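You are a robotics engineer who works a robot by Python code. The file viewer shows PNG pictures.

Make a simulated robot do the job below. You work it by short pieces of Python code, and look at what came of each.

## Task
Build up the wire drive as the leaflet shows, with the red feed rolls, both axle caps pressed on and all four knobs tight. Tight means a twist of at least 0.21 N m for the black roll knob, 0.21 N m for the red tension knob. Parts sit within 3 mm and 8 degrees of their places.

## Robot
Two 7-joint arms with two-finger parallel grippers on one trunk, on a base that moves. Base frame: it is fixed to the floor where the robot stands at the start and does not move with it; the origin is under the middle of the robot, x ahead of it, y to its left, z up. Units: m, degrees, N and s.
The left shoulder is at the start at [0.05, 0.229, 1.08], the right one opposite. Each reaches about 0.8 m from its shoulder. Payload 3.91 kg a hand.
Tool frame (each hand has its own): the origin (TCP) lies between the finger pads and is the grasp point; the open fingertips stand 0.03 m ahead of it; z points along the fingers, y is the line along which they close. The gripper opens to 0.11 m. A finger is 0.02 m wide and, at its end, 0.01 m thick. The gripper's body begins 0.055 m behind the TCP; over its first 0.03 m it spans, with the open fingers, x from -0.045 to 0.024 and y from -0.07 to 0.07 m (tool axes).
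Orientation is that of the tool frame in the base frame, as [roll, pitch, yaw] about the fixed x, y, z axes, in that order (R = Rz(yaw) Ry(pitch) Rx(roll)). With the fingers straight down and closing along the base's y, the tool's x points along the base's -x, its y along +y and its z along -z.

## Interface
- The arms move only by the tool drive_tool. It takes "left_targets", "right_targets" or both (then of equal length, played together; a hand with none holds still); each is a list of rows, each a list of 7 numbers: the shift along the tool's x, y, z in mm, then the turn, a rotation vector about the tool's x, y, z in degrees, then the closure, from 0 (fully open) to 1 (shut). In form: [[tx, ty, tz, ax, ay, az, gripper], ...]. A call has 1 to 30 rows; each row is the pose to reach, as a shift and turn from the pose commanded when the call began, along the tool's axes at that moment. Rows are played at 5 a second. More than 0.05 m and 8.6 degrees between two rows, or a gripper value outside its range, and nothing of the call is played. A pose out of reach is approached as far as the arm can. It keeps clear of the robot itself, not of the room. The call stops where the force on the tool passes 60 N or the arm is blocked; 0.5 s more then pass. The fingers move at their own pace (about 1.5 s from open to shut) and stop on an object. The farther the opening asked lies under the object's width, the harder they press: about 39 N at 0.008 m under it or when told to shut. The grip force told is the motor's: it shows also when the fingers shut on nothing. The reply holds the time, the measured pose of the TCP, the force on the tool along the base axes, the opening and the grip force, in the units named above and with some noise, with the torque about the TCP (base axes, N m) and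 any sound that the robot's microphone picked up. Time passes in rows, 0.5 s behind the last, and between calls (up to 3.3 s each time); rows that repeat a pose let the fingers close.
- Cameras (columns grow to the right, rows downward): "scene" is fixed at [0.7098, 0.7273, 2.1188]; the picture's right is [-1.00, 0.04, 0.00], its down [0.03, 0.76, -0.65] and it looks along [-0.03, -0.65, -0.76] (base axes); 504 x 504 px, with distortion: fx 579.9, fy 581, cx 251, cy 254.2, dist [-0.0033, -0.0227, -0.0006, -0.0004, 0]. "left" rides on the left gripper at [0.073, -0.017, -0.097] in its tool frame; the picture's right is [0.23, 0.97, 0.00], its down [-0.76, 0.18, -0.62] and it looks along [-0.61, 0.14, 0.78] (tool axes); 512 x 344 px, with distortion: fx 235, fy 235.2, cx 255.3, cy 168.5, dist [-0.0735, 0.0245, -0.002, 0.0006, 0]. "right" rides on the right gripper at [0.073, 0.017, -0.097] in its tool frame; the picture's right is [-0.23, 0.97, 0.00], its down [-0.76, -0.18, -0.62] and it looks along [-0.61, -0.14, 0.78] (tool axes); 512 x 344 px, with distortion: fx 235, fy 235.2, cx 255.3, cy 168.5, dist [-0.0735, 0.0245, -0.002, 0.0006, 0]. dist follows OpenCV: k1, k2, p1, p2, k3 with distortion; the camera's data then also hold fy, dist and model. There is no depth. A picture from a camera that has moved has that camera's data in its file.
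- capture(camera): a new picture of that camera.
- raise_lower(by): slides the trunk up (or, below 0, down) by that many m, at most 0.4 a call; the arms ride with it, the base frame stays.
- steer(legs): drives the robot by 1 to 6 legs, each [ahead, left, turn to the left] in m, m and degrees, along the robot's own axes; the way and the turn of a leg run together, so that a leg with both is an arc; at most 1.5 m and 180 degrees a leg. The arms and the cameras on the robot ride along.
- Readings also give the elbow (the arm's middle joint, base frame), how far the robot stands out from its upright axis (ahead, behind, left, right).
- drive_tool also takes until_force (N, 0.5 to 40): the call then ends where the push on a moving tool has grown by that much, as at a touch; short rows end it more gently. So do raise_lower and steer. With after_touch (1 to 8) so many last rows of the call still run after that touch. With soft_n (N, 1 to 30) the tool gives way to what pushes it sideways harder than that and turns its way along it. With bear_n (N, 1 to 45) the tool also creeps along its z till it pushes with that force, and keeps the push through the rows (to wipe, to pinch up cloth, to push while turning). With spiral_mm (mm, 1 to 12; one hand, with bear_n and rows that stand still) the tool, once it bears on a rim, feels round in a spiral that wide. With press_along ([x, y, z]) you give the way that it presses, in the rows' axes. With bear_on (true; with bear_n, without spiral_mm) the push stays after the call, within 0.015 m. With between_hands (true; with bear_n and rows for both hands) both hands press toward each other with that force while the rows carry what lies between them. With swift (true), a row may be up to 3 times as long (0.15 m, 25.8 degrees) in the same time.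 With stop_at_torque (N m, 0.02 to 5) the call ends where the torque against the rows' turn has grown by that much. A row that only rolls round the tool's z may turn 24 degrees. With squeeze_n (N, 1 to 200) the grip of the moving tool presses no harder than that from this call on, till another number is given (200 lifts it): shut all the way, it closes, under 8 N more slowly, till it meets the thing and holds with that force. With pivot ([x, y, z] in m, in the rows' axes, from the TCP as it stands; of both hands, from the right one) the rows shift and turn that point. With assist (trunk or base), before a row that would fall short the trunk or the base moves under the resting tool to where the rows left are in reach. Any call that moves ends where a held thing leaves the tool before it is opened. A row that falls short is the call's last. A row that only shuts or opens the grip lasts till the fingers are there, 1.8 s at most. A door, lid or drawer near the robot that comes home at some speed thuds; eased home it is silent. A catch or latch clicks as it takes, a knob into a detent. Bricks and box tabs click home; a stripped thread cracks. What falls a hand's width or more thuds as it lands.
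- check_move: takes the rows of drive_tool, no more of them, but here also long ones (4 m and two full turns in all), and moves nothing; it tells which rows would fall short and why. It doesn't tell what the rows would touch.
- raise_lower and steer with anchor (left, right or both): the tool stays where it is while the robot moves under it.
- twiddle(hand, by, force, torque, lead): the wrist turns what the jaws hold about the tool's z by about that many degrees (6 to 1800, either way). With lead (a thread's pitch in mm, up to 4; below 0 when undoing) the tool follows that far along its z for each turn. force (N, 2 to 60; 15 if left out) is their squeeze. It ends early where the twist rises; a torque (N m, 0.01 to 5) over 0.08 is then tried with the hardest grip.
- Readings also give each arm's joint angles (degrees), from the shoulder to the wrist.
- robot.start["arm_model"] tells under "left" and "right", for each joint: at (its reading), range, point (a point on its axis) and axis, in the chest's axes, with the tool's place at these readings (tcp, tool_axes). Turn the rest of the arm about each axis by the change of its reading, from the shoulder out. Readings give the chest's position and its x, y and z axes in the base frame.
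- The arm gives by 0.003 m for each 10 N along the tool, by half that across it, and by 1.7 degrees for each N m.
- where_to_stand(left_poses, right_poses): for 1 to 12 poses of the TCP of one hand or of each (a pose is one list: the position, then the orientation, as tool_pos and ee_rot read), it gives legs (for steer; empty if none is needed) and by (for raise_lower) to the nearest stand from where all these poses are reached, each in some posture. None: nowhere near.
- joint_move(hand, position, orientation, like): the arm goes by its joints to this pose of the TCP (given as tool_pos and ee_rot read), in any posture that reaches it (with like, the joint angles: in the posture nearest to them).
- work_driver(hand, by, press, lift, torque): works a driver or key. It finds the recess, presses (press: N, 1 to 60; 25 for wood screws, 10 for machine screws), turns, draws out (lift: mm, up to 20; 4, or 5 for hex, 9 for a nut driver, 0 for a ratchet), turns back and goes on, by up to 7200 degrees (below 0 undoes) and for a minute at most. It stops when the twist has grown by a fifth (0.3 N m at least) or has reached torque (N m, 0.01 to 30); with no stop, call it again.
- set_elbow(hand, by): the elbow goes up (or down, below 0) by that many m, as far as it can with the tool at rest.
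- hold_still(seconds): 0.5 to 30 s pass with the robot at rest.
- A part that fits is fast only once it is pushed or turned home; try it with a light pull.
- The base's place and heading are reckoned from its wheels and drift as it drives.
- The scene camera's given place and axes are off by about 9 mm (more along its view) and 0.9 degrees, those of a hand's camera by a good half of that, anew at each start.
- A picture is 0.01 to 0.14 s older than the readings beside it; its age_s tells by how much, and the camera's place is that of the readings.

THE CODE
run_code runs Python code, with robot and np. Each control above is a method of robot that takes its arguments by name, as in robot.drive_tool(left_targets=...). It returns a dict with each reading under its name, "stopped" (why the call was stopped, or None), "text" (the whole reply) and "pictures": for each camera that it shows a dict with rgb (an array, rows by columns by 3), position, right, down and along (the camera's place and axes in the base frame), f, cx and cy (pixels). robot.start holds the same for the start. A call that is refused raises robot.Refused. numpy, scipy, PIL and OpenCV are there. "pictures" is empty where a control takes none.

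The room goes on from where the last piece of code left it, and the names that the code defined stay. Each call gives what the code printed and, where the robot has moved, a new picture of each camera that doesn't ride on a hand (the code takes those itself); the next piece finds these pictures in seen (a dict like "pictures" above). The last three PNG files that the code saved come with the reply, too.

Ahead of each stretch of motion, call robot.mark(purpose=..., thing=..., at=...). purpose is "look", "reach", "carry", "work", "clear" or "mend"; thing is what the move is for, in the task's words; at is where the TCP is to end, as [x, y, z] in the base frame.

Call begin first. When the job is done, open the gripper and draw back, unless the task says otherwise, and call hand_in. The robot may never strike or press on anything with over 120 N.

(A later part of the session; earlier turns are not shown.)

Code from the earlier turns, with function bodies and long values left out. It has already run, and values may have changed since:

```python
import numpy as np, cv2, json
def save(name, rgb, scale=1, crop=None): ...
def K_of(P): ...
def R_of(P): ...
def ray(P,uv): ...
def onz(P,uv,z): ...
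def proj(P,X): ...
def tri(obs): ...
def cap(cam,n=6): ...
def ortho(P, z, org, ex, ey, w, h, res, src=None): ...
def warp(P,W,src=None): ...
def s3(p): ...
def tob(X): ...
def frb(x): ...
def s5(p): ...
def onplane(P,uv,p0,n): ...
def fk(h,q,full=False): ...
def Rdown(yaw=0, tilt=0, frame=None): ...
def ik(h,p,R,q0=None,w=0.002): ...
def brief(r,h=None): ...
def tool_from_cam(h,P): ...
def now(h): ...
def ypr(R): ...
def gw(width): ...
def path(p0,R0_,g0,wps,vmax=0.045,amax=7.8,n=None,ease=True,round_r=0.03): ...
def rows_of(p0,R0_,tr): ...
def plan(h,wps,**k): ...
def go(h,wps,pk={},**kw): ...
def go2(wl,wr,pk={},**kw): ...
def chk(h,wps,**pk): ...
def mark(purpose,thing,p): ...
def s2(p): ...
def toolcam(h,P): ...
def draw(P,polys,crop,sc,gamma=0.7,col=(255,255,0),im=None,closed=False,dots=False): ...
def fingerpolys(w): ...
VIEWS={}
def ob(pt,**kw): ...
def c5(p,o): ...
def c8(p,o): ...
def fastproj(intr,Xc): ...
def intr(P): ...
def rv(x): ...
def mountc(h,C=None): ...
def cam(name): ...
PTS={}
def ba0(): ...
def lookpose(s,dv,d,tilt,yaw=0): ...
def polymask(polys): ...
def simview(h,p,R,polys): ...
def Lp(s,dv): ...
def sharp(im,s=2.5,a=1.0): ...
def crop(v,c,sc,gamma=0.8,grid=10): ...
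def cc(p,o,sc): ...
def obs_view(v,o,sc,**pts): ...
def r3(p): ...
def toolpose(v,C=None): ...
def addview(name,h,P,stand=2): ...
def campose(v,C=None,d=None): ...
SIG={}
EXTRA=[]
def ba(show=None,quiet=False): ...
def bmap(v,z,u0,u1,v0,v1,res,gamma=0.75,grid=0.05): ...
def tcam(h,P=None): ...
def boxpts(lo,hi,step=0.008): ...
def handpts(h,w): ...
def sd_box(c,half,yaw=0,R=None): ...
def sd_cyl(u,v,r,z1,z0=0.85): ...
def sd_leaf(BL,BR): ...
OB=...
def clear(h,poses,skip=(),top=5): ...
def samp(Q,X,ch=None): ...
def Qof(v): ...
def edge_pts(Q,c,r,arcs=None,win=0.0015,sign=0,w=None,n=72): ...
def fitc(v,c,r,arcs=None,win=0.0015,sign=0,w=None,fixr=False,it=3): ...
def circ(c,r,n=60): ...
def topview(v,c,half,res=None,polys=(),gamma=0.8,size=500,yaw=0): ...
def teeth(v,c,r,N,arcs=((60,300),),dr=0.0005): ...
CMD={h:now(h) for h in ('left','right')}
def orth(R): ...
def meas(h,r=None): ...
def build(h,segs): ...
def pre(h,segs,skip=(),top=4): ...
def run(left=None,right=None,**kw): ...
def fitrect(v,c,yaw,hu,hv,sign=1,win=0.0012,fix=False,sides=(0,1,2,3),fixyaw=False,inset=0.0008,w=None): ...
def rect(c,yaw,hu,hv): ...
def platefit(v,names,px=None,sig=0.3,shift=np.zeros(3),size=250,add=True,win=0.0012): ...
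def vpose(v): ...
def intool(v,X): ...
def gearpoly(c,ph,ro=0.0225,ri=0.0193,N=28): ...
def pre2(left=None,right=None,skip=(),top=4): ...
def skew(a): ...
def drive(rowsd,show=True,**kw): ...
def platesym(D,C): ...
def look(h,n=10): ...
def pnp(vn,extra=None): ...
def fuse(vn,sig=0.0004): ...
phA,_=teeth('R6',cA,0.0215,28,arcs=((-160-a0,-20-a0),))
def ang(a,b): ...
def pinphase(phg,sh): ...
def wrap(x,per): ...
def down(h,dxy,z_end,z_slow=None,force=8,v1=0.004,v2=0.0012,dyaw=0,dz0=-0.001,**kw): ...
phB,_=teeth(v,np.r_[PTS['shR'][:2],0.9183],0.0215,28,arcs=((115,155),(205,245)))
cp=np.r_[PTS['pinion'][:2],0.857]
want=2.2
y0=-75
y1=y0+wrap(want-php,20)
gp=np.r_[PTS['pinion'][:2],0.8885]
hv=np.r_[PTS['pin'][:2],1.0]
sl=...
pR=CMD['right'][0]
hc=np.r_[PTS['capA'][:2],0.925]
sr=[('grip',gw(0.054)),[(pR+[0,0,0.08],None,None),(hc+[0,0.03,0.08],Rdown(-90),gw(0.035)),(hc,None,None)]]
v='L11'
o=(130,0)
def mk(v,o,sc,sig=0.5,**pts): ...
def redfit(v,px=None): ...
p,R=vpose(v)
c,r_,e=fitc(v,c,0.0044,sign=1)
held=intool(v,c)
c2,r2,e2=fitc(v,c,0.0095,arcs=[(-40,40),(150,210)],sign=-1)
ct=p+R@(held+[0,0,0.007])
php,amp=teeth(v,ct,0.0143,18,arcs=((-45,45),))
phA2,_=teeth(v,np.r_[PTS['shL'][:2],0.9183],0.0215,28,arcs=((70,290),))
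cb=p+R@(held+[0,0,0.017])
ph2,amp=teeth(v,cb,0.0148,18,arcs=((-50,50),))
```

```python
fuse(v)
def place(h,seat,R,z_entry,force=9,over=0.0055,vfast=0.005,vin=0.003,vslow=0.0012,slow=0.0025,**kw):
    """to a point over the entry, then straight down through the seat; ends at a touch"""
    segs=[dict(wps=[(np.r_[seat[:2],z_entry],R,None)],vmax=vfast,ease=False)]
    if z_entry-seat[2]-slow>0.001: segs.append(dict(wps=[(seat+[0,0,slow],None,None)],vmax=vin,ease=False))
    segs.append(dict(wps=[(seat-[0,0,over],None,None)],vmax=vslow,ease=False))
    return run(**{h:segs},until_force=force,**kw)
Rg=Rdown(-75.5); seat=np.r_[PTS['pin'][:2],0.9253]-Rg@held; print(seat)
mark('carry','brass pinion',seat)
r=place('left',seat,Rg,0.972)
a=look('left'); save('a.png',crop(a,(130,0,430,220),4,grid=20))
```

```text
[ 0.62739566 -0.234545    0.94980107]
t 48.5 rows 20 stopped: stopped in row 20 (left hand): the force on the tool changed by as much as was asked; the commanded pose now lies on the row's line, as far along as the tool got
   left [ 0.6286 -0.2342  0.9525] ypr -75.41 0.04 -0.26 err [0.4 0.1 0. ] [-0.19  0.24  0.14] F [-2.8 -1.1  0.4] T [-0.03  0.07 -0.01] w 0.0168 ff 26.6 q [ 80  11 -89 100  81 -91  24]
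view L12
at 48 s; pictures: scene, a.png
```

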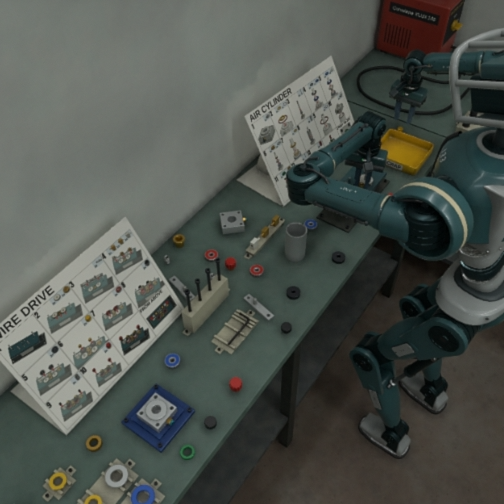

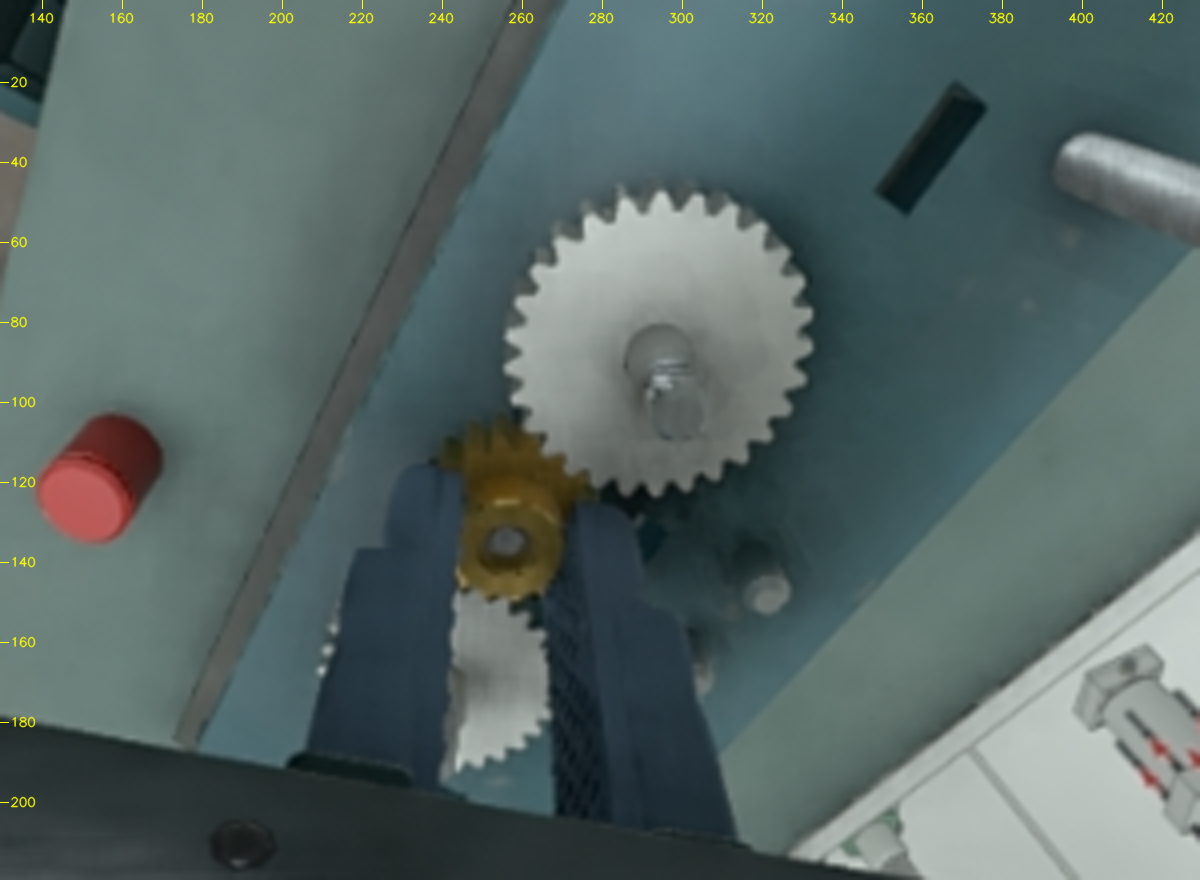

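```python
v='L12'; o=(130,0)
mk(v,o,4,pvL=(769,598),shL=(679,416),pin=(508,543))
im=platefit(v,['slotL'],dict(slotL=cc((930,147),o,4))); redfit(v,cc((84,502),o,4)); pnp(v)
p,R=vpose(v); print('hub top',p+R@held)
OB['pinion']=sd_cyl(*PTS['pin'][:2],0.016,0.9253)
dA=(PTS['armAnear']-PTS['armAfar']); dA[2]=0; dA/=np.linalg.norm(dA); yawA=np.degrees(np.arctan2(-dA[1],-dA[0])); print(yawA)
ha=PTS['armAfar']+dA*0.058; ha[2]=0.92
pL=CMD['left'][0]
sl=[('grip',gw(0.027)),[(pL+[0,0,0.075],None,None),(np.r_[ha[:2],1.02]+[0,-0.03,0],Rdown(yawA-8),gw(0.032)),(ha,Rdown(yawA),None)]]
if pre2(sl,skip=('pinion','plate','gearA','gearB')) and p[2]<0.9522:
    mark('reach','pressure arm',ha)
    r=run(sl); a=look('left'); save('a.png',crop(a,(100,0,420,220),4,grid=20))
```

```text
L12 slotL [ 0.6544 -0.1559  0.9084] d [-0.1  0.2] yaw -0.6 3.39 8.38 e 0.03
  redcyl [-0.9 -1.   0. ] 0.01049 0.04
pnp L12 [ 0.2 -0.3 -0.6] [ 0.14 -0.14 -0.03] res 1.5 pose [ 0.628  -0.2348  0.9516] cmd [ 0.6274 -0.2345  0.9523]
hub top [ 0.62823224 -0.23429619  0.92714185]
-13.712380754933935
18 rows; every row is in reach
   left 18 pin 8.9f, pvR 18.4f, shL 18.7f, pvL 20.5f
t 52.8 rows 18 stopped: None
   left [0.6453 0.2695 0.9178] ypr -13.76 0.06 -0.05 err [ 0.8  0.7 -1.7] [-0.04 -0.07 -0.02] F [ 0.1 -0.3  0.1] T [ 0.01 -0.    0.01] w 0.0321 ff 0.1 q [ 66  98 -84 116  85 -73  15]
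view L13
at 53 s; pictures: scene, a.png
```

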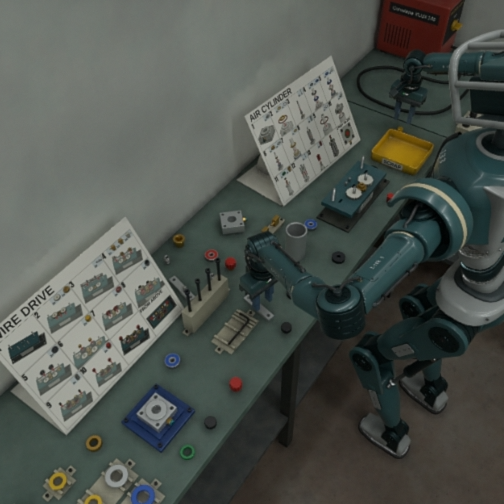

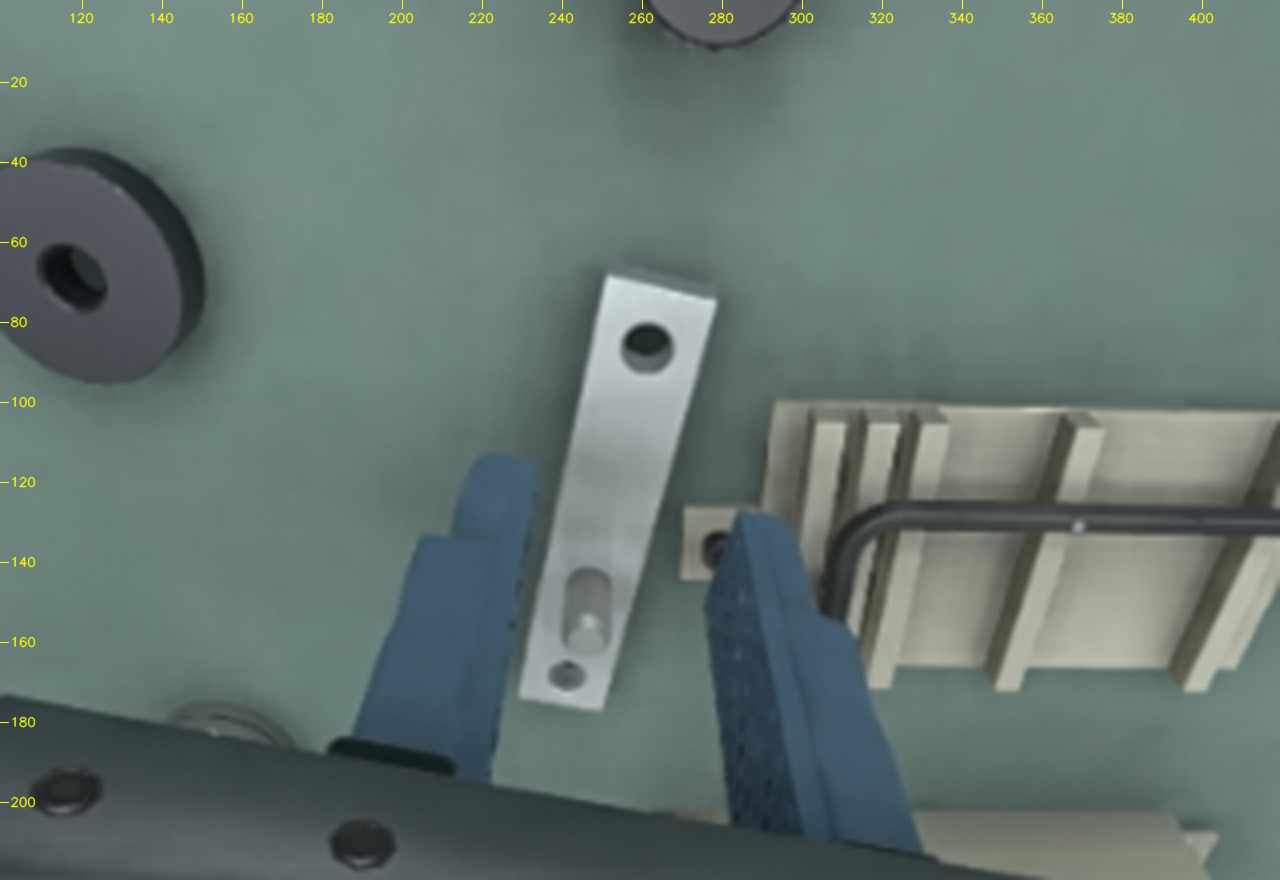

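```python
v='L13'; o=(100,0); print('pivot-stud',np.linalg.norm((PTS['pvL']-PTS['stL'])[:2]))
def armfit(v,pst,ppv,z,far_arcs=None):
    c1,r1,e1=fitc(v,onz(cam(v),pst,z),0.0045,sign=1,win=0.001); c2,r2,e2=fitc(v,onz(cam(v),ppv,z),0.0043,sign=1,win=0.001,arcs=far_arcs)
    print('stud hole',c1.round(4),round(r1*1e3,2),round(e1,2),'pivot hole',c2.round(4),round(r2*1e3,2),round(e2,2),'dist',np.linalg.norm(c1-c2).round(5),'angle %.2f'%ang(c1,c2)); return c1,c2,r1,r2
c1,c2,r1,r2=armfit(v,cc((647,349),o,4),cc((567,676),o,4),0.855)
cr,yw,hu,hv,e=fitrect(v,(c1+c2)/2,ang(c1,c2),0.048,0.0095,sign=-1,win=0.002); print(cr,yw,hu,hv,e)
ob('armAnear',L13=proj(cam(v),c1)); ob('armAfar',L13=proj(cam(v),c2)); SIG[('armAnear',v)]=SIG[('armAfar',v)]=0.25
c,r_,e=fitc(v,onz(cam(v),cc((72,279),o,4),PTS['prollA'][2]),0.005,sign=1); print('prollA',c,r_,e); ob('prollA',L13=proj(cam(v),c)); SIG[('prollA',v)]=0.3
print('tab corners',[onz(cam(v),cc(q,o,4),0.8485).round(4) for q in ((683,507),(680,579),(775,400),(760,505))])
save('a.png',topview(v,(c1+c2)/2,0.06,polys=[circ(c1,r1),circ(c2,r2),rect(cr,yw,hu,hv)],size=1000))
EXTRA[:]=[platesym,lambda D,C:(np.linalg.norm((D['armAnear']-D['armAfar'])[:2])-np.linalg.norm((D['pvL']-D['stL'])[:2]))/0.0002]
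ba(show=['armAnear','armAfar','prollA','slotL','tabC1','gearA','pinion','pvL','stL'],quiet=True); print(VIEWS[v]['d'][:3]*1000)
```

```text
pivot-stud 0.07725555382501008
stud hole [0.6245 0.2727 0.855 ] 4.79 0.03 pivot hole [0.7003 0.2554 0.855 ] 4.3 0.09 dist 0.07774 angle -12.84
[0.66118347 0.26425117 0.855     ] -12.889136974401104 0.04878999918691758 0.010063690595930623 0.06478452640001263
prollA [0.6094038  0.17368098 0.86008296] 0.005432291133506597 0.13810890998996506
tab corners [array([0.6602, 0.2809, 0.8485]), array([0.678 , 0.281 , 0.8485]), array([0.6366, 0.298 , 0.8485]), array([0.6596, 0.2971, 0.8485])]
rms 0.47 max 3.5
scene [ 31.9 -10.2 -13. ] [ 0.25 -0.36  0.81] +- [4.6 2.6 4.5] [0.16 0.15 0.1 ]
left [  2.6  -1.1 -10. ] [ 0.49  0.19 -0.72] +- [0.5 0.5 0.5] [0.18 0.15 0.09]
right [ 0.9 -3.7  4.8] [ 0.1  -0.51 -0.4 ] +- [0.4 0.4 0.4] [0.15 0.15 0.11]
prollA [0.6098 0.1728 0.8594] [0.9 1.  1.6] 
pinion [0.5689 0.4187 0.864 ] [0.8 0.8 1.1] 
armAnear [0.6243 0.2724 0.8565] [0.7 0.7 1. ] 
armAfar [0.6996 0.2552 0.8564] [0.8 0.7 0.9] 
slotL [ 0.6543 -0.1559  0.9086] [0.5 0.4 0.8] 
pvL [ 0.6737 -0.2232  0.9224] [0.5 0.4 0.8] 
stL [ 0.6746 -0.146   0.9546] [0.5 0.4 0.8] {'L7': [0.4, 1.0]}
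gearA [0.6773 0.4765 0.8564] [0.9 0.9 1.5] 
tabC1 [0.6612 0.4321 0.8475] [0.8 1.  1.5] 
[ 0.21322391 -0.1849183   0.33777443]
at 53 s; pictures: a.png
```

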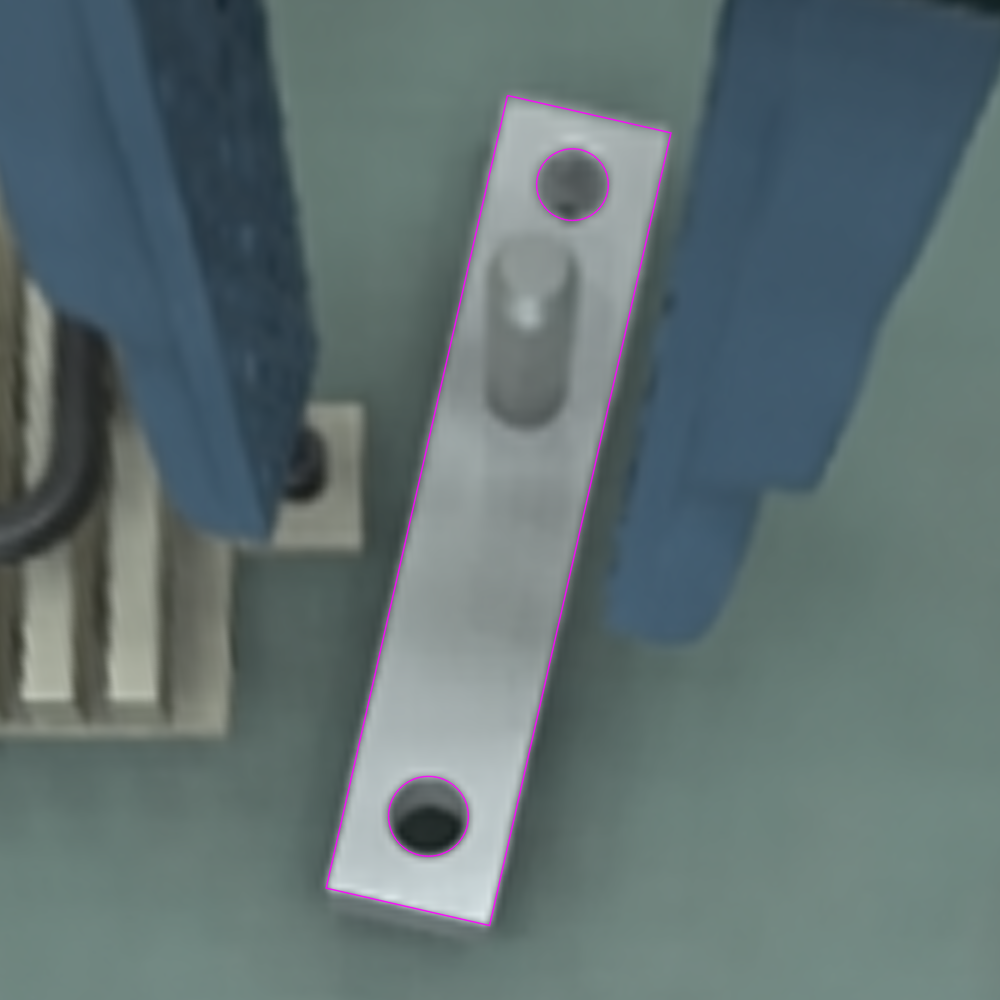

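```python
ZT=0.8465; ZP=0.9086
fuse('L13')
dA=(PTS['armAnear']-PTS['armAfar']); dA[2]=0; dA/=np.linalg.norm(dA); yawA=np.degrees(np.arctan2(-dA[1],-dA[0]))
gp=PTS['armAfar']+dA*0.060; gp[2]=0.8795
dL=PTS['stL']-PTS['pvL']; dL[2]=0; dL/=np.linalg.norm(dL); yawP=np.degrees(np.arctan2(-dL[1],-dL[0])); print(yawA,yawP)
hv=PTS['pvL']+dL*0.060; hv[2]=0.998
OB['keytab']=sd_box([0.669,0.357,0.8475],[0.009,0.076,0.001]); OB['keyscr']=sd_cyl(0.669,0.289,0.004,0.853); OB['keyrack']=sd_box([0.669,0.357,0.855],[0.033,0.059,0.009])
sl=[dict(wps=[(gp+[0,0,0.014],Rdown(yawA),gw(0.029)),(gp,None,gw(0.028))],vmax=0.015),('grip',1.0),[(gp+[0,0,0.13],None,None),(np.array([0.65,0.08,1.045]),Rdown(-50),None),(hv+[0,0,0.04],Rdown(yawP),None),(hv,None,None)]]
if pre2(sl,skip=('armA',)):
    mark('carry','pressure arm',hv)
    r=run(sl,squeeze_n=38); a=look('left'); save('a.png',crop(a,(100,0,420,220),4,grid=20))
```

```text
-12.877782831800426 -90.62924477615631
22 rows; every row is in reach
   left 22 keyrack 3.3f, keytab 3.9f, keyscr 8.8f, stL 13.4f
t 58.0 rows 22 stopped: None
   left [ 0.6745 -0.1635  0.9977] ypr -90.74 -0.01 0.25 err [ 0.   0.6 -0.1] [-0.05 -0.22 -0.09] F [-0.3  0.7  0. ] T [ 0.01  0.02 -0.01] w 0.0191 ff 39.0 q [ 82  24 -82 105  83 -96  -1]
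view L14
at 58 s; pictures: scene, a.png
```

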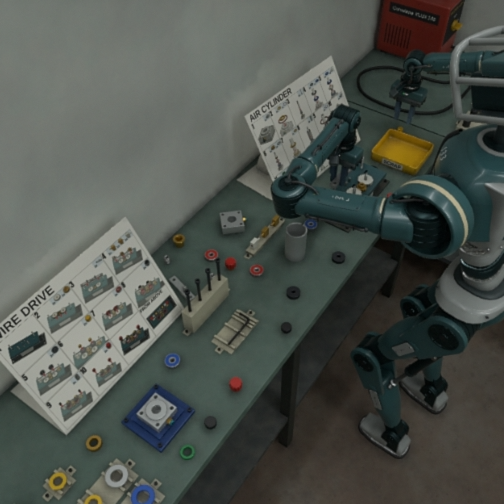

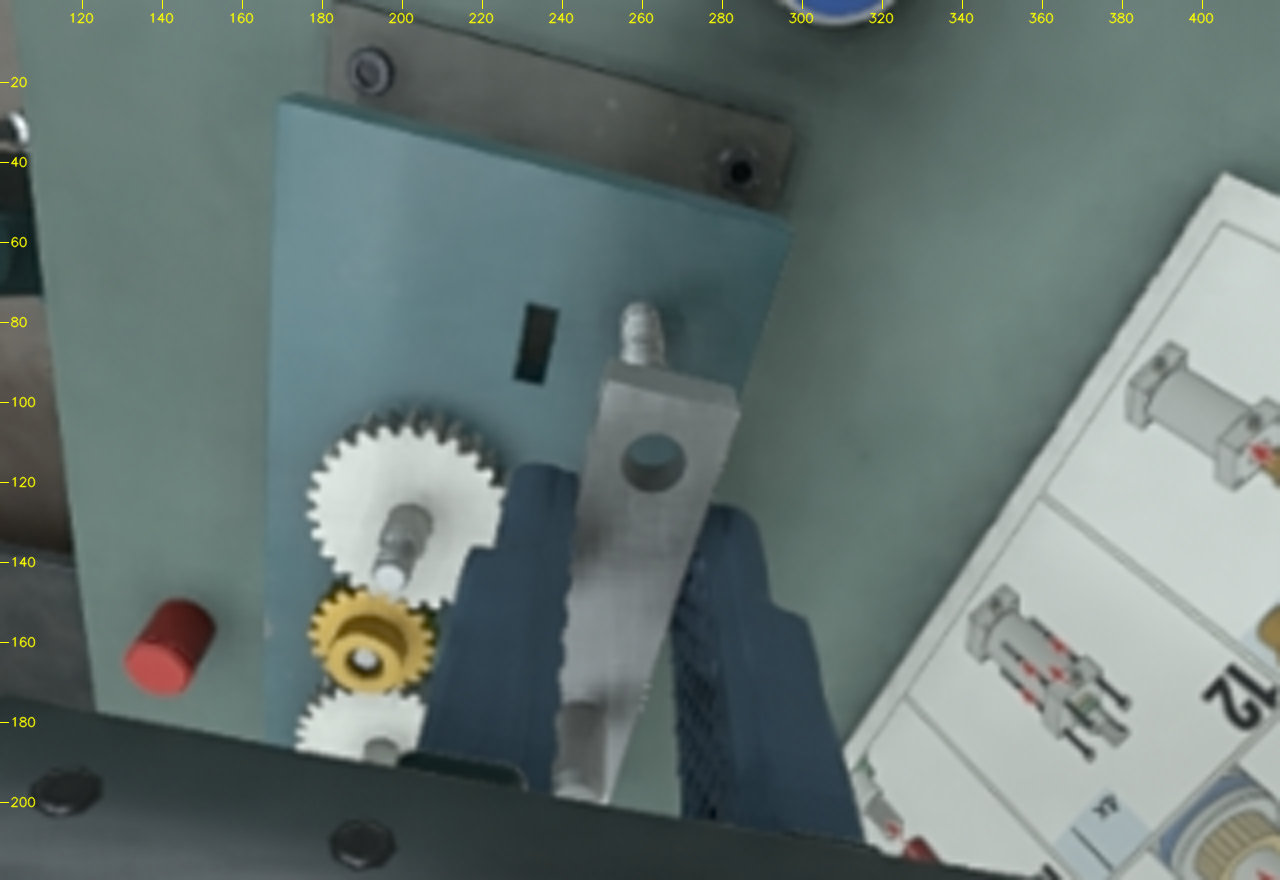

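```python
v='L14'; o=(100,0)
mk(v,o,4,pin=(364,660),plateFL=(372,74),pcFL=(279,102),pcBL=(794,229),airBL=(1225,172),lfA1=(1044,495)); SIG[('pcFL',v)]=SIG[('pcBL',v)]=1
im=platefit(v,['slotL','shL'],dict(slotL=cc((536,343),o,4),shL=cc((389,578),o,4)),win=0.0008); redfit(v,cc((159,667),o,4)); pnp(v)
p,R=vpose(v); zt=p[2]-0.023
c1,r1,e=fitc(v,onz(cam(v),cc((653,462),o,4),zt),0.0048,sign=1,win=0.001); held=intool(v,c1); print('held',held*1000,r1,e)
cr,yw,hu,hv,e=fitrect(v,c1+R@[-0.0035,0,0],yawP,0.0135,0.010,sign=-1,sides=(1,2,3),win=0.0015); print(intool(v,cr)*1000,yw,hu,hv,e,ypr(R))
pvh=c1-dL*0.07726
save('a.png',np.hstack([topview(v,c1-dL*0.02,0.04,polys=[circ(c1,r1),rect(c1-dL*0.0375,yawP,0.0487,0.01)],size=800),cv2.resize(im[:,:250],(400,400))[np.r_[0:400,0:400]]]))
print('hole - stud',(c1-PTS['stL'])*1000)
```

```text
L14 slotL [ 0.6533 -0.1555  0.9086] d [-0.9  0.4] yaw -1.0 3.33 8.33 e 0.06
  L14 shL [ 0.6329 -0.1978  0.9415] d [-1.2 -0. ] r 2.85 e 0.09
  redcyl [-1.4 -0.   0. ] 0.01019 0.06
pnp L14 [ 0.9 -0.2 -0. ] [ 0.08 -0.11  0.04] res 1.5 pose [ 0.6753 -0.1631  0.998 ] cmd [ 0.6744 -0.1631  0.998 ]
held [17.13381341  0.08980754 23.01678801] 0.00482728619505602 0.04555006931083677
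[14.35432516  0.23585823 23.01808754] -90.95962631387924 0.013580056973943327 0.009857399048261929 0.0674932736961195 [-9.063e+01 -5.000e-02  2.400e-01]
hole - stud [ 1.09395468  0.0386264  20.36077453]
at 58 s; pictures: a.png
```

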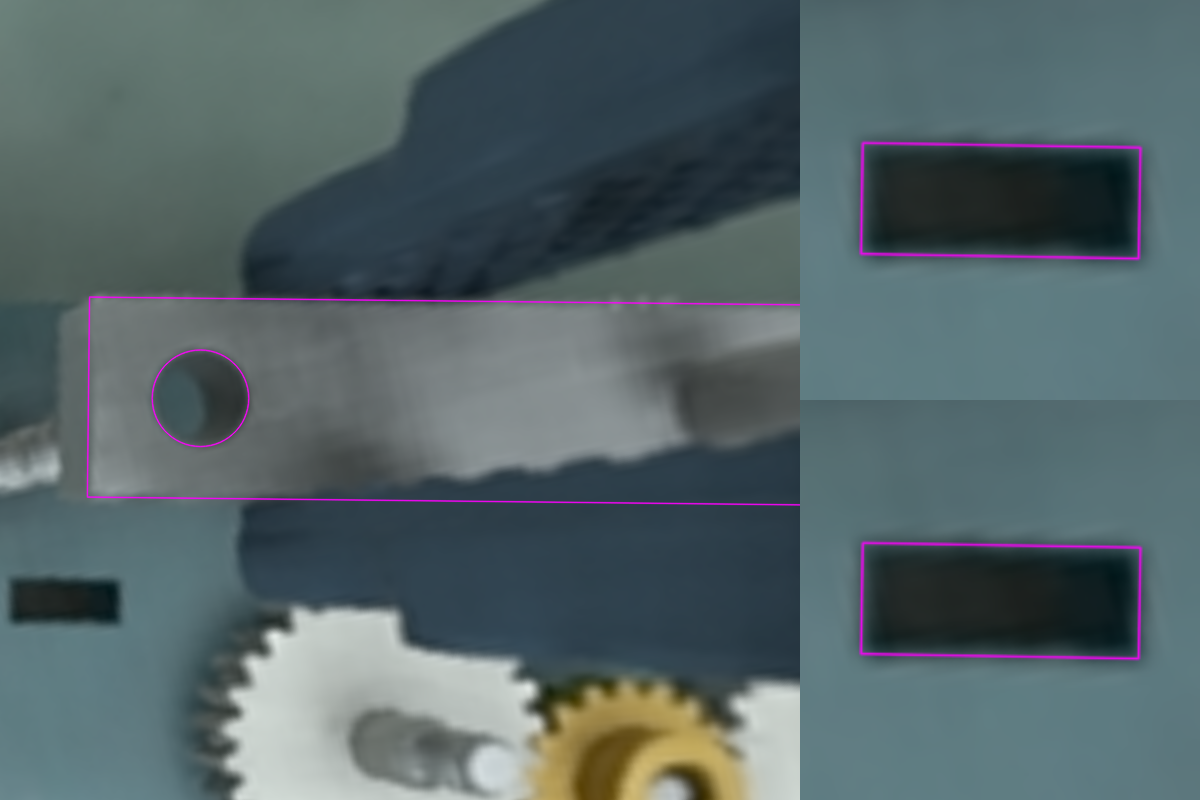

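```python
fuse(v,0.0003)
Rg=Rdown(yawP); seat=np.r_[PTS['stL'][:2],ZP+0.010]-Rg@held; print(seat,CMD['left'][0])
mark('carry','pressure arm',seat)
r=place('left',seat,Rg,0.9905,vfast=0.004,vin=0.0035)
a=look('left'); save('a.png',crop(a,(100,0,420,220),4,grid=20))
```

```text
[ 0.67429831 -0.16314174  0.94161679] [ 0.67509645 -0.16312607  0.99798459]
t 63.1 rows 23 stopped: stopped in row 23 (left hand): the force on the tool changed by as much as was asked; the commanded pose now lies on the row's line, as far along as the tool got
   left [ 0.6753 -0.163   0.9423] ypr -90.78 0.02 0.19 err [-0.   0.6 -0. ] [-0.01 -0.14 -0.21] F [ 0.1 -0.7  0.4] T [ 0.    0.03 -0.01] w 0.0191 ff 38.7 q [ 76  24 -86 104  77 -92  -2]
view L15
at 63 s; pictures: scene, a.png
```

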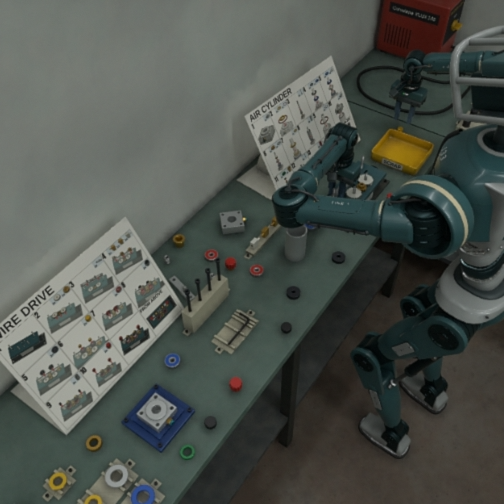

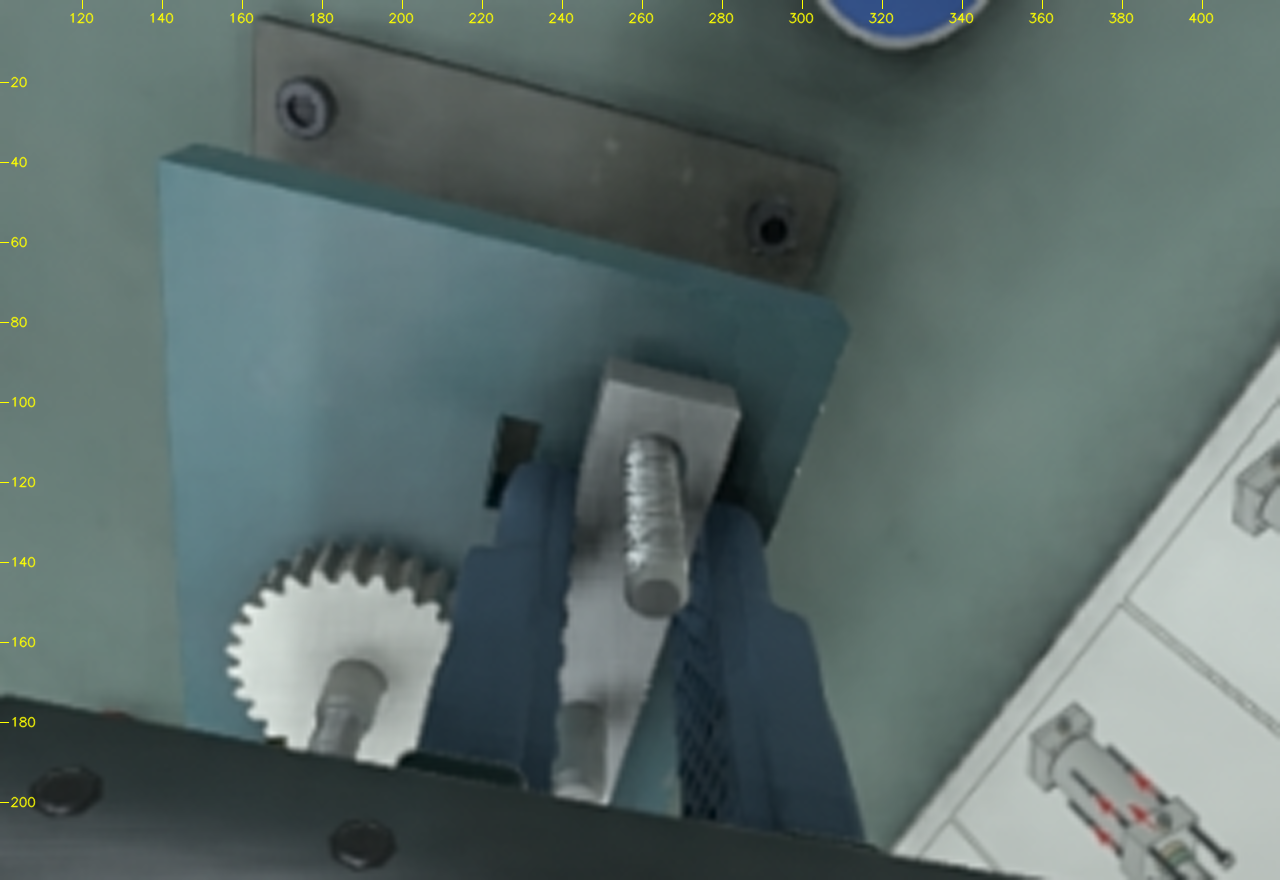

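```python
def boxpoly(lo,hi):
    x0,y0,z0=lo;x1,y1,z1=hi
    return [np.array([[x0,y0,z],[x1,y0,z],[x1,y1,z],[x0,y1,z],[x0,y0,z]]) for z in (z0,z1)]+[np.array([[x,y,z0],[x,y,z1]]) for x in (x0,x1) for y in (y0,y1)]
def handpolys(h,p,R):
    cy=-0.017 if h=='left' else 0.017
    pl=boxpoly([-0.045,-0.07,-0.085],[0.024,0.07,-0.055])+boxpoly([-0.08,-0.055,-0.25],[0.055,0.055,-0.13])[:2]+boxpoly([0.05,cy-0.028,-0.14],[0.105,cy+0.028,-0.082])
    return [q@R.T+p for q in pl]
ims=[]
for vs,vh,cr in (('S0','L0',(310,330,420,470)),('S1','R1',(385,0,495,140))):
    ims.append(draw(cam(vs),handpolys(VIEWS[vh]['h'],*vpose(vh)),cr,7,gamma=0.55))
save('a.png',np.hstack(ims))
OB['leafW']=sd_leaf(PTS['leafBL'],PTS['leafBR'])
dB=PTS['armBfar']-PTS['armBnear']; dB[2]=0; print(np.linalg.norm(dB)); dB/=np.linalg.norm(dB); yB=np.degrees(np.arctan2(dB[1],dB[0])); print(yB,PTS['armBnear'],PTS['armBfar'])
ax=PTS['armBnear']+dB*0.025
print('bar grip',clear('left',[(np.r_[(PTS['armBnear']+dB*0.06)[:2],0.8795],Rdown(yB),gw(0.028))],skip=('armB',)))
for yaw in (30,45,60,74,90,105,-75,-90,-106,-120):
    for tilt in (0,):
        R=Rdown(yaw,tilt); p=np.r_[ax[:2],0.889]
        print(yaw,tilt,clear('left',[(p+[0,0,dz],R,gw(0.02)) for dz in (0,0.03,0.06,0.1)],skip=('armB',)))
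```

```text
0.07782552816421838
-15.750281813062127 [0.82916505 0.33918319 0.85631338] [0.90406853 0.31805782 0.85636982]
bar grip leafW -2.0b, bolt1 2.4c, bolt2 13.5c, bolt0 17.4c, wall 21.2b
30 0 bolt0 -3.2c, leafW -1.6b, bolt2 8.9b, bolt1 19.1c, block 29.5b
45 0 leafW 0.6b, bolt2 8.5b, bolt0 8.7c, bolt1 17.4b, block 28.0b
60 0 leafW -1.6b, bolt1 1.2b, bolt2 13.4b, block 28.0b, bolt0 31.4c
74 0 leafW -1.4b, bolt1 3.2b, bolt2 13.9b, bolt0 22.7b, bolt3 24.8b
90 0 leafW -1.7b, bolt2 7.2b, bolt1 7.4b, bolt0 9.2b, bolt3 22.8b
105 0 leafW -1.9b, bolt2 -0.8b, bolt1 6.1b, bolt0 16.7b, bolt3 24.0b
-75 0 leafW -1.1b, bolt1 6.1b, bolt2 9.0b, bolt3 10.0c, bolt0 16.8b
-90 0 leafW 3.9b, bolt1 7.2b, bolt0 7.4b, bolt2 8.3b, block 28.0b
-106 0 leafW -1.5c, bolt1 2.3b, bolt0 12.8b, bolt2 13.5b, bolt3 26.3b
-120 0 bolt1 -3.6b, leafW -1.9c, bolt2 13.6b, bolt0 22.0b, block 28.0b
at 63 s; pictures: a.png
```

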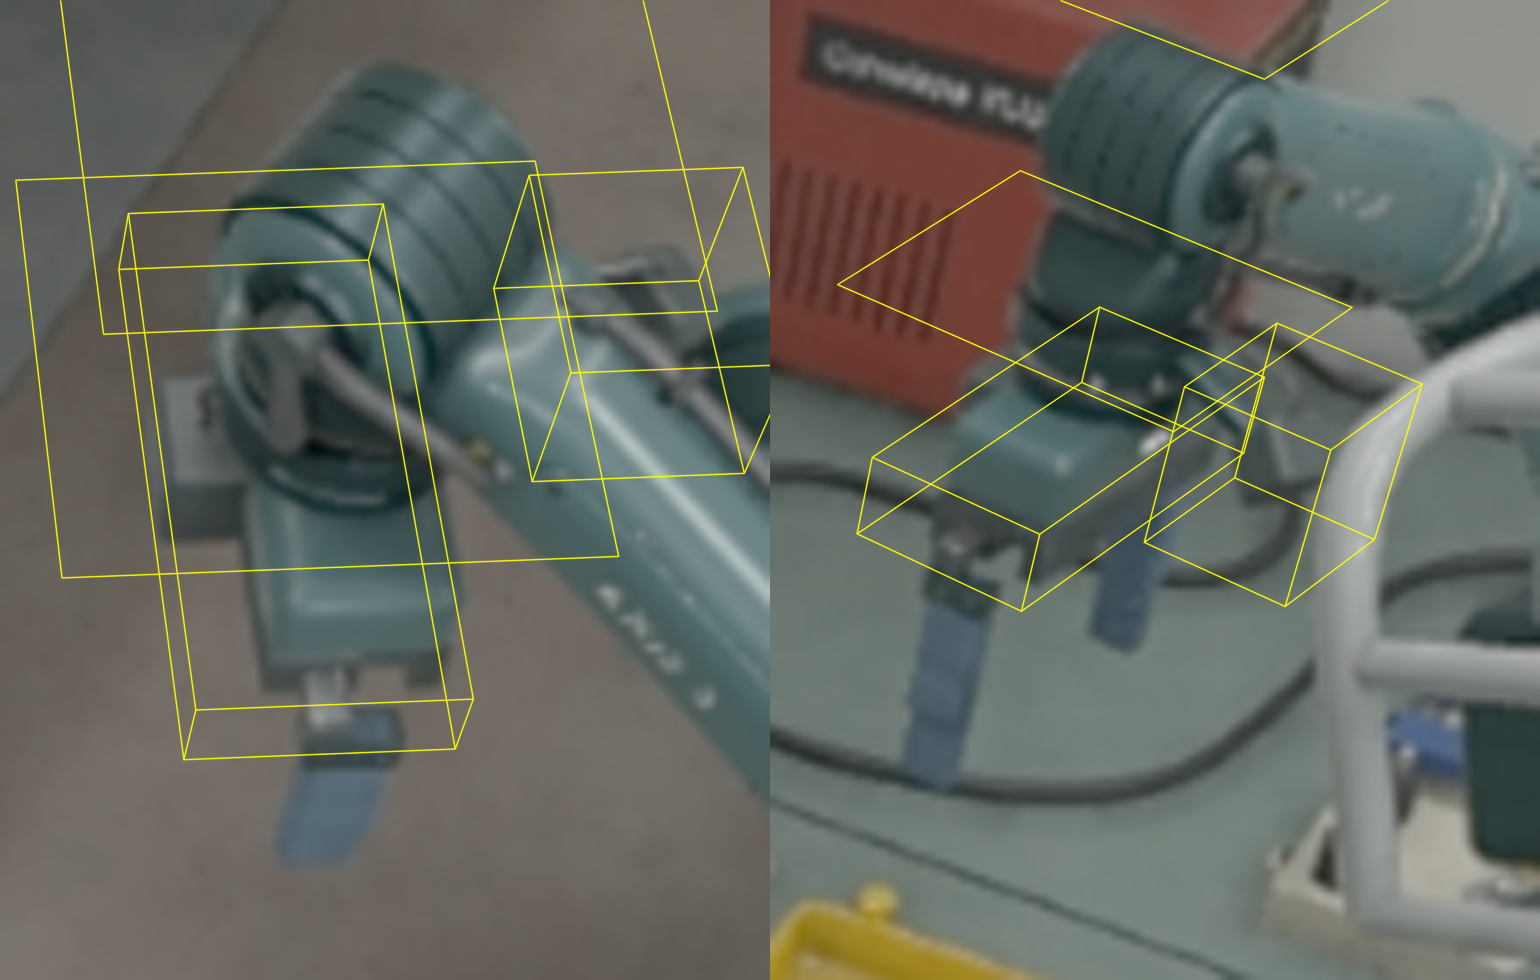

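```python
ex=np.array([1.,0,0])
for q in [(200,349),(124,441),(820,452),(885,552),(130,470),(870,565),(0,605),(960,688)]:
    print(q,(onplane(tcam('left'),s2(q),[0.024,0,0],ex)*1000).round(1),(onplane(tcam('left'),s2(q),[0.021,0,0],ex)*1000).round(1))
def scene_in_tool(vs,vh,px,axis,val):
    p,R=vpose(vh); n=R[:,axis]; return (R.T@(onplane(cam(vs),px,p+n*val,n)-p)*1000).round(1)
for q in [(165,378),(167,490),(167,540)]: print('box',scene_in_tool('S0','L0',cc(q,(310,330),7),0,-0.045))
for q in [(265,688),(445,680),(258,600),(458,600)]: print('body end',scene_in_tool('S0','L0',cc(q,(310,330),7),1,0.058))
S3=cap('scene',10); addview('S3','scene',S3)
save('a.png',np.hstack([crop('S3',(380,40,450,130),10,gamma=0.5),crop('S3',(300,110,380,200),10,gamma=0.5)]))
save('b.png',np.hstack([crop('S0',(385,160,455,260),9,gamma=0.5),crop('S2',(385,0,475,100),9,gamma=0.5)]))
```

```text
(200, 349) [ 24.  -52.5 -56. ] [ 21.  -54.5 -53. ]
(124, 441) [ 24.  -52.8 -73.1] [ 21.  -54.7 -71.2]
(820, 452) [ 24.   51.8 -54.6] [ 21.   55.8 -51.6]
(885, 552) [ 24.   52.5 -73.4] [ 21.   56.6 -71.5]
(130, 470) [ 24.  -50.  -76.7] [ 21.  -51.8 -74.9]
(870, 565) [ 24.   48.  -75.9] [ 21.   51.9 -74.1]
(0, 605) [ 24.  -51.9 -91.2] [ 21.  -53.8 -90.3]
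(960, 688) [ 24.   50.5 -90.6] [ 21.   54.5 -89.7]
box [ -45.    -8.2 -108.7]
box [-45.   12.2 -87.3]
box [-45.   20.6 -76.3]
body end [-24.1  58.  -68.7]
body end [ 21.4  58.  -69.2]
body end [ -31.7   58.  -119.8]
body end [  17.7   58.  -115.5]
at 63 s; pictures: a.png, b.png
```

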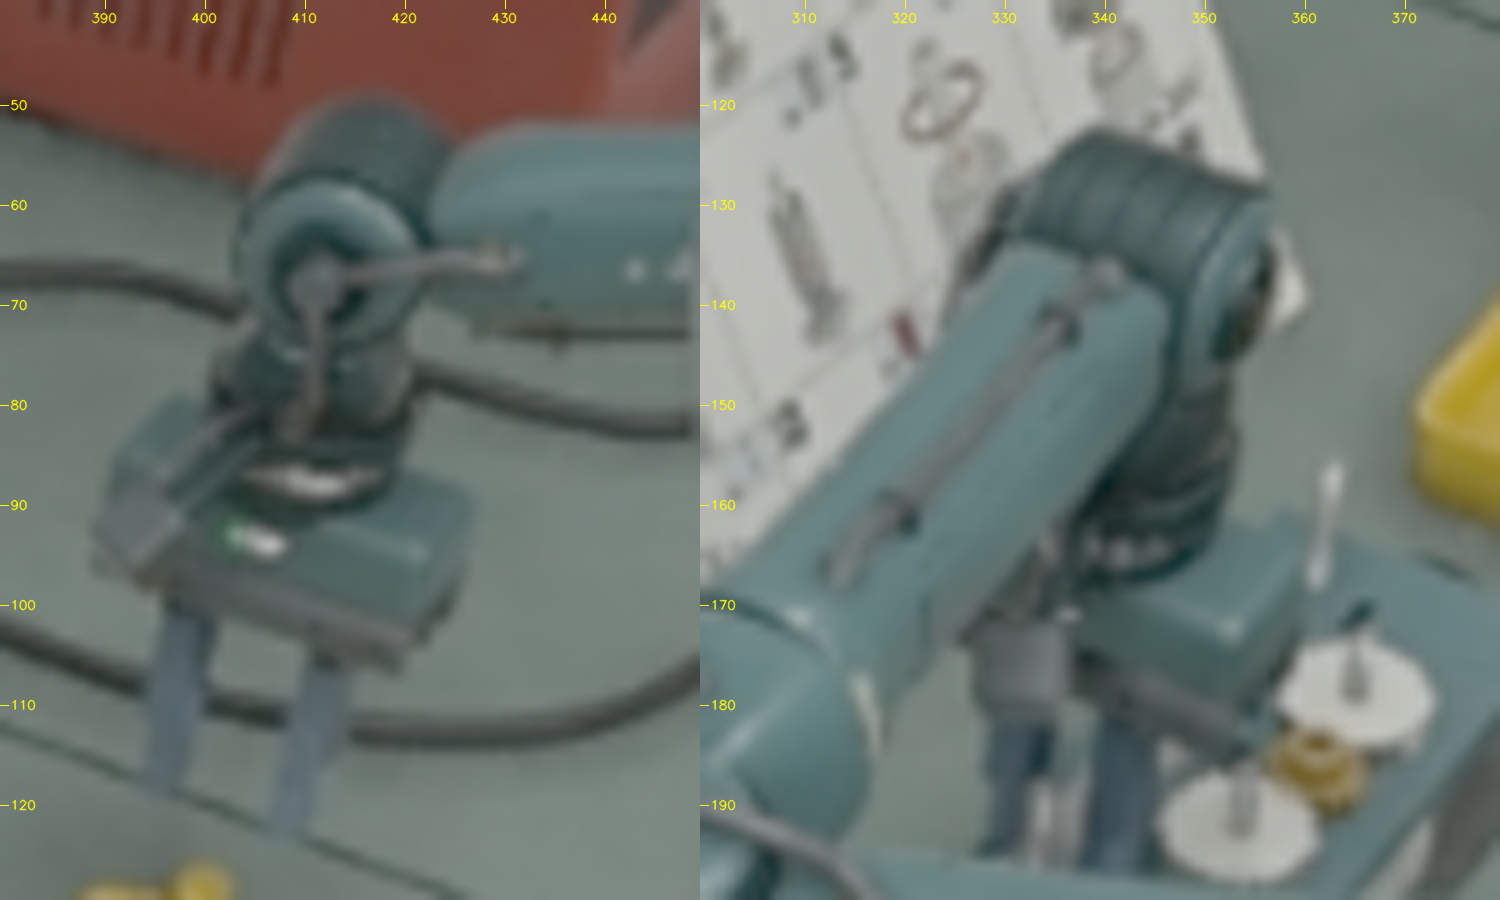

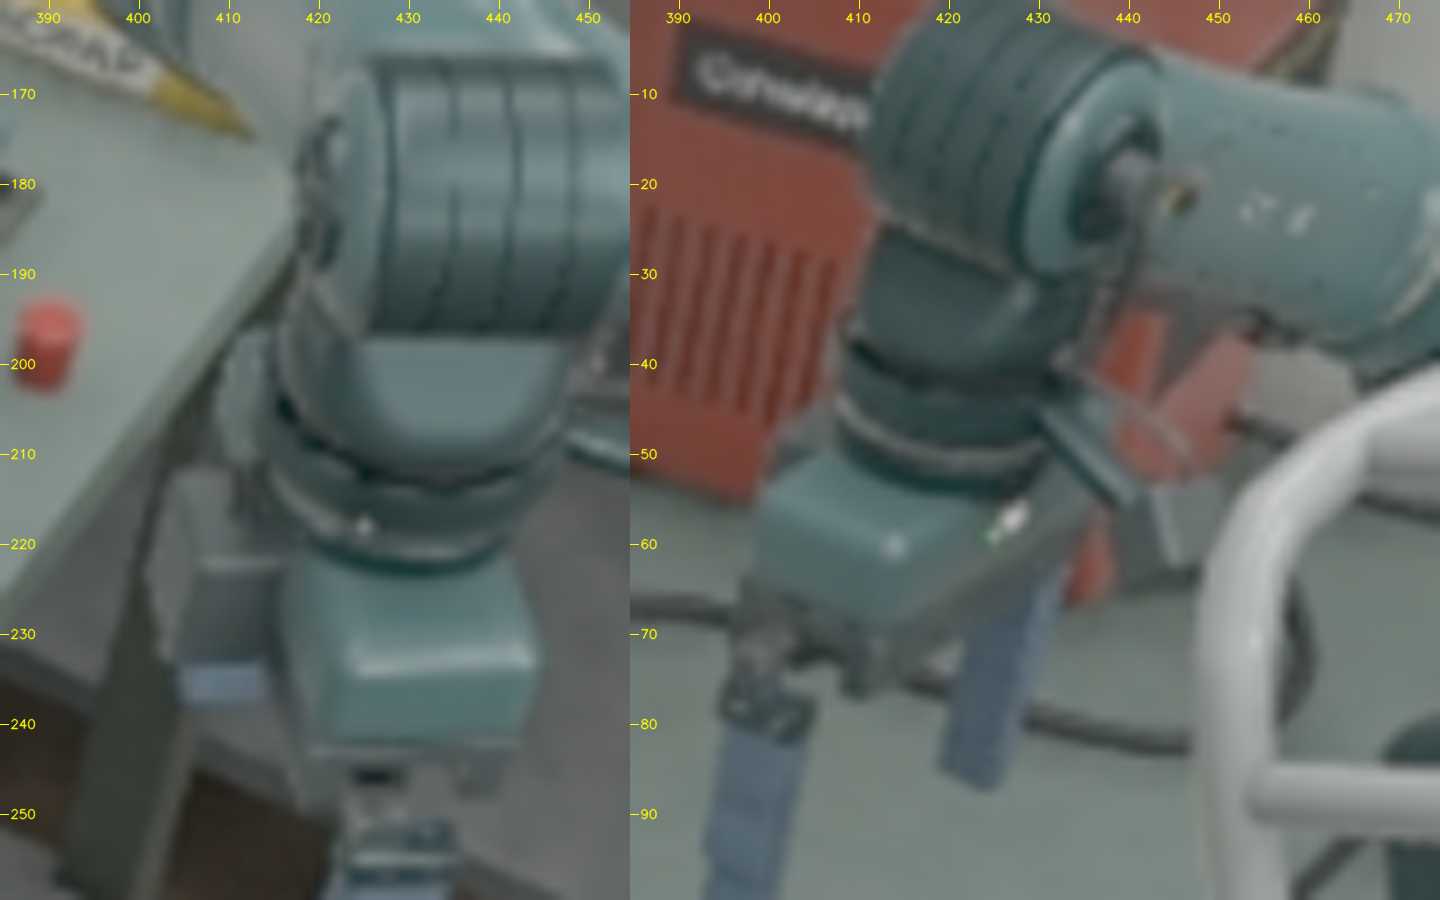

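```python
def cylpts(r,z0,z1,n=24,m=6):
    a=np.linspace(0,2*np.pi,n,endpoint=False); return np.array([[r*np.cos(t),r*np.sin(t),z] for t in a for z in np.linspace(z0,z1,m)])
_HP={}
def handpts(h,w):
    key=(h,round(w,3))
    if key in _HP: return _HP[key]
    out={}; f=[]
    for s in (-1,1):
        for (z0,z1,t) in ((0.003,0.03,0.01),(-0.055,0.003,0.0145)):
            q=boxpts([-0.01,w/2,z0],[0.01,w/2+t,z1],0.0025); q[:,1]*=s; f.append(q)
    out['finger']=np.vstack(f); yb=max(0.0535,w/2+0.016)
    out['body']=np.vstack([boxpts([-0.024,-yb,-0.075],[0.024,yb,-0.055],0.005),boxpts([-0.024,-0.053,-0.114],[0.024,0.053,-0.075],0.005),boxpts([-0.045,-0.025,-0.114],[-0.024,0.025,-0.07],0.005),cylpts(0.035,-0.16,-0.114),cylpts(0.047,-0.225,-0.16)])
    pm=mountc(h)[0]
    out['cam']=np.vstack([boxpts(pm+[-0.016,-0.02,-0.032],pm+[0.03,0.02,0.012],0.005),boxpts([0.03,pm[1]-0.012,-0.15],[0.075,pm[1]+0.012,-0.115],0.008)])
    _HP[key]=out; return out
for s_ in (0.058,0.066):
  for tilt in (0,8):
    print('bar grip',s_,tilt,clear('left',[(np.r_[(PTS['armBnear']+dB*s_)[:2],0.8795+dz],Rdown(yB,tilt),gw(0.028)) for dz in (0,0.03,0.06,0.1)],skip=('armB',)))
for yaw in (45,60,74,90,105,-75,-90,-106):
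    R=Rdown(yaw,0); p=np.r_[ax[:2],0.889]
    print(yaw,clear('left',[(p+[0,0,dz],R,gw(0.02)) for dz in (0,0.03,0.06,0.1)],skip=('armB',)))
```

```text
bar grip 0.058 0 leafW -2.0b, bolt1 -0.6c, bolt2 12.8c, bolt0 23.9c, bolt3 49.8c
bar grip 0.058 8 bolt1 -3.7c, leafW -1.8b, bolt2 3.1c, bolt0 23.8c, block 42.8c
bar grip 0.066 0 leafW -1.3b, bolt1 7.4c, bolt2 20.1c, bolt0 23.9c, bolt3 54.2c
bar grip 0.066 8 bolt1 -5.6c, leafW -1.6b, bolt2 5.4c, bolt0 23.8c, block 42.8c
45 leafW 4.7b, bolt0 17.7c, bolt2 25.6b, block 29.9b, bolt1 33.4b
60 leafW 6.2b, bolt1 21.8b, block 28.8b, bolt2 29.9b, bolt0 40.7c
74 leafW 5.1b, bolt1 19.3b, block 28.9b, bolt2 30.0b, bolt0 40.5b
90 leafW 1.1b, bolt1 23.8b, bolt2 25.6b, block 30.4b, bolt0 31.8b
105 leafW 7.0b, bolt1 22.6b, block 28.9b, bolt2 29.8b, bolt0 33.2b
-75 leafW 7.0b, bolt3 16.6c, bolt1 22.6b, bolt2 27.5c, block 28.9b
-90 leafW 20.0b, bolt1 23.8b, bolt2 25.6b, block 30.4b, bolt0 31.8b
-106 leafW 8.9c, bolt1 19.3b, block 28.9b, bolt2 30.0b, bolt0 40.5b
at 63 s; pictures: none, as the robot has not moved
```

```python
del OB['armA']
AXL=PTS['pvL']+dL*0.025; AXL[2]=0.9415
OB['armL']=sd_box(np.r_[(PTS['pvL']+dL*0.0397)[:2],ZP+0.005],[0.049,0.01,0.005],yawP); OB['axL']=sd_cyl(*AXL[:2],0.005,0.9415)
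pL=CMD['left'][0]; hb=np.r_[ax[:2],0.925]
sl=[('grip',gw(0.026)),[(pL+[0,0,0.085],None,None),(np.array([0.80,0.16,1.06]),Rdown(-90),None),(hb+[0,-0.01,0.125],None,gw(0.024)),(hb,None,None)]]
if pre2(sl,skip=('armL','plate')):
    mark('reach','pressure arm',hb)
    r=run(sl); a=look('left'); save('a.png',crop(a,(100,0,480,220),4,grid=20))
```

```text
19 rows; every row is in reach
   left 19 gearA 7.2f, stL 10.7f, leafW 20.0b, shL 23.0f
t 67.6 rows 19 stopped: None
   left [0.853  0.3321 0.924 ] ypr -90.07 -0.10 0.13 err [-1.3  0.8 -0.2] [ 0.05 -0.11 -0.04] F [ 0.8 -0.5 -1.1] T [-0.01  0.01  0.02] w 0.0241 ff 0.0 q [ 72  62 -75  52  84 -83 -90]
view L16
at 68 s; pictures: scene, a.png
```

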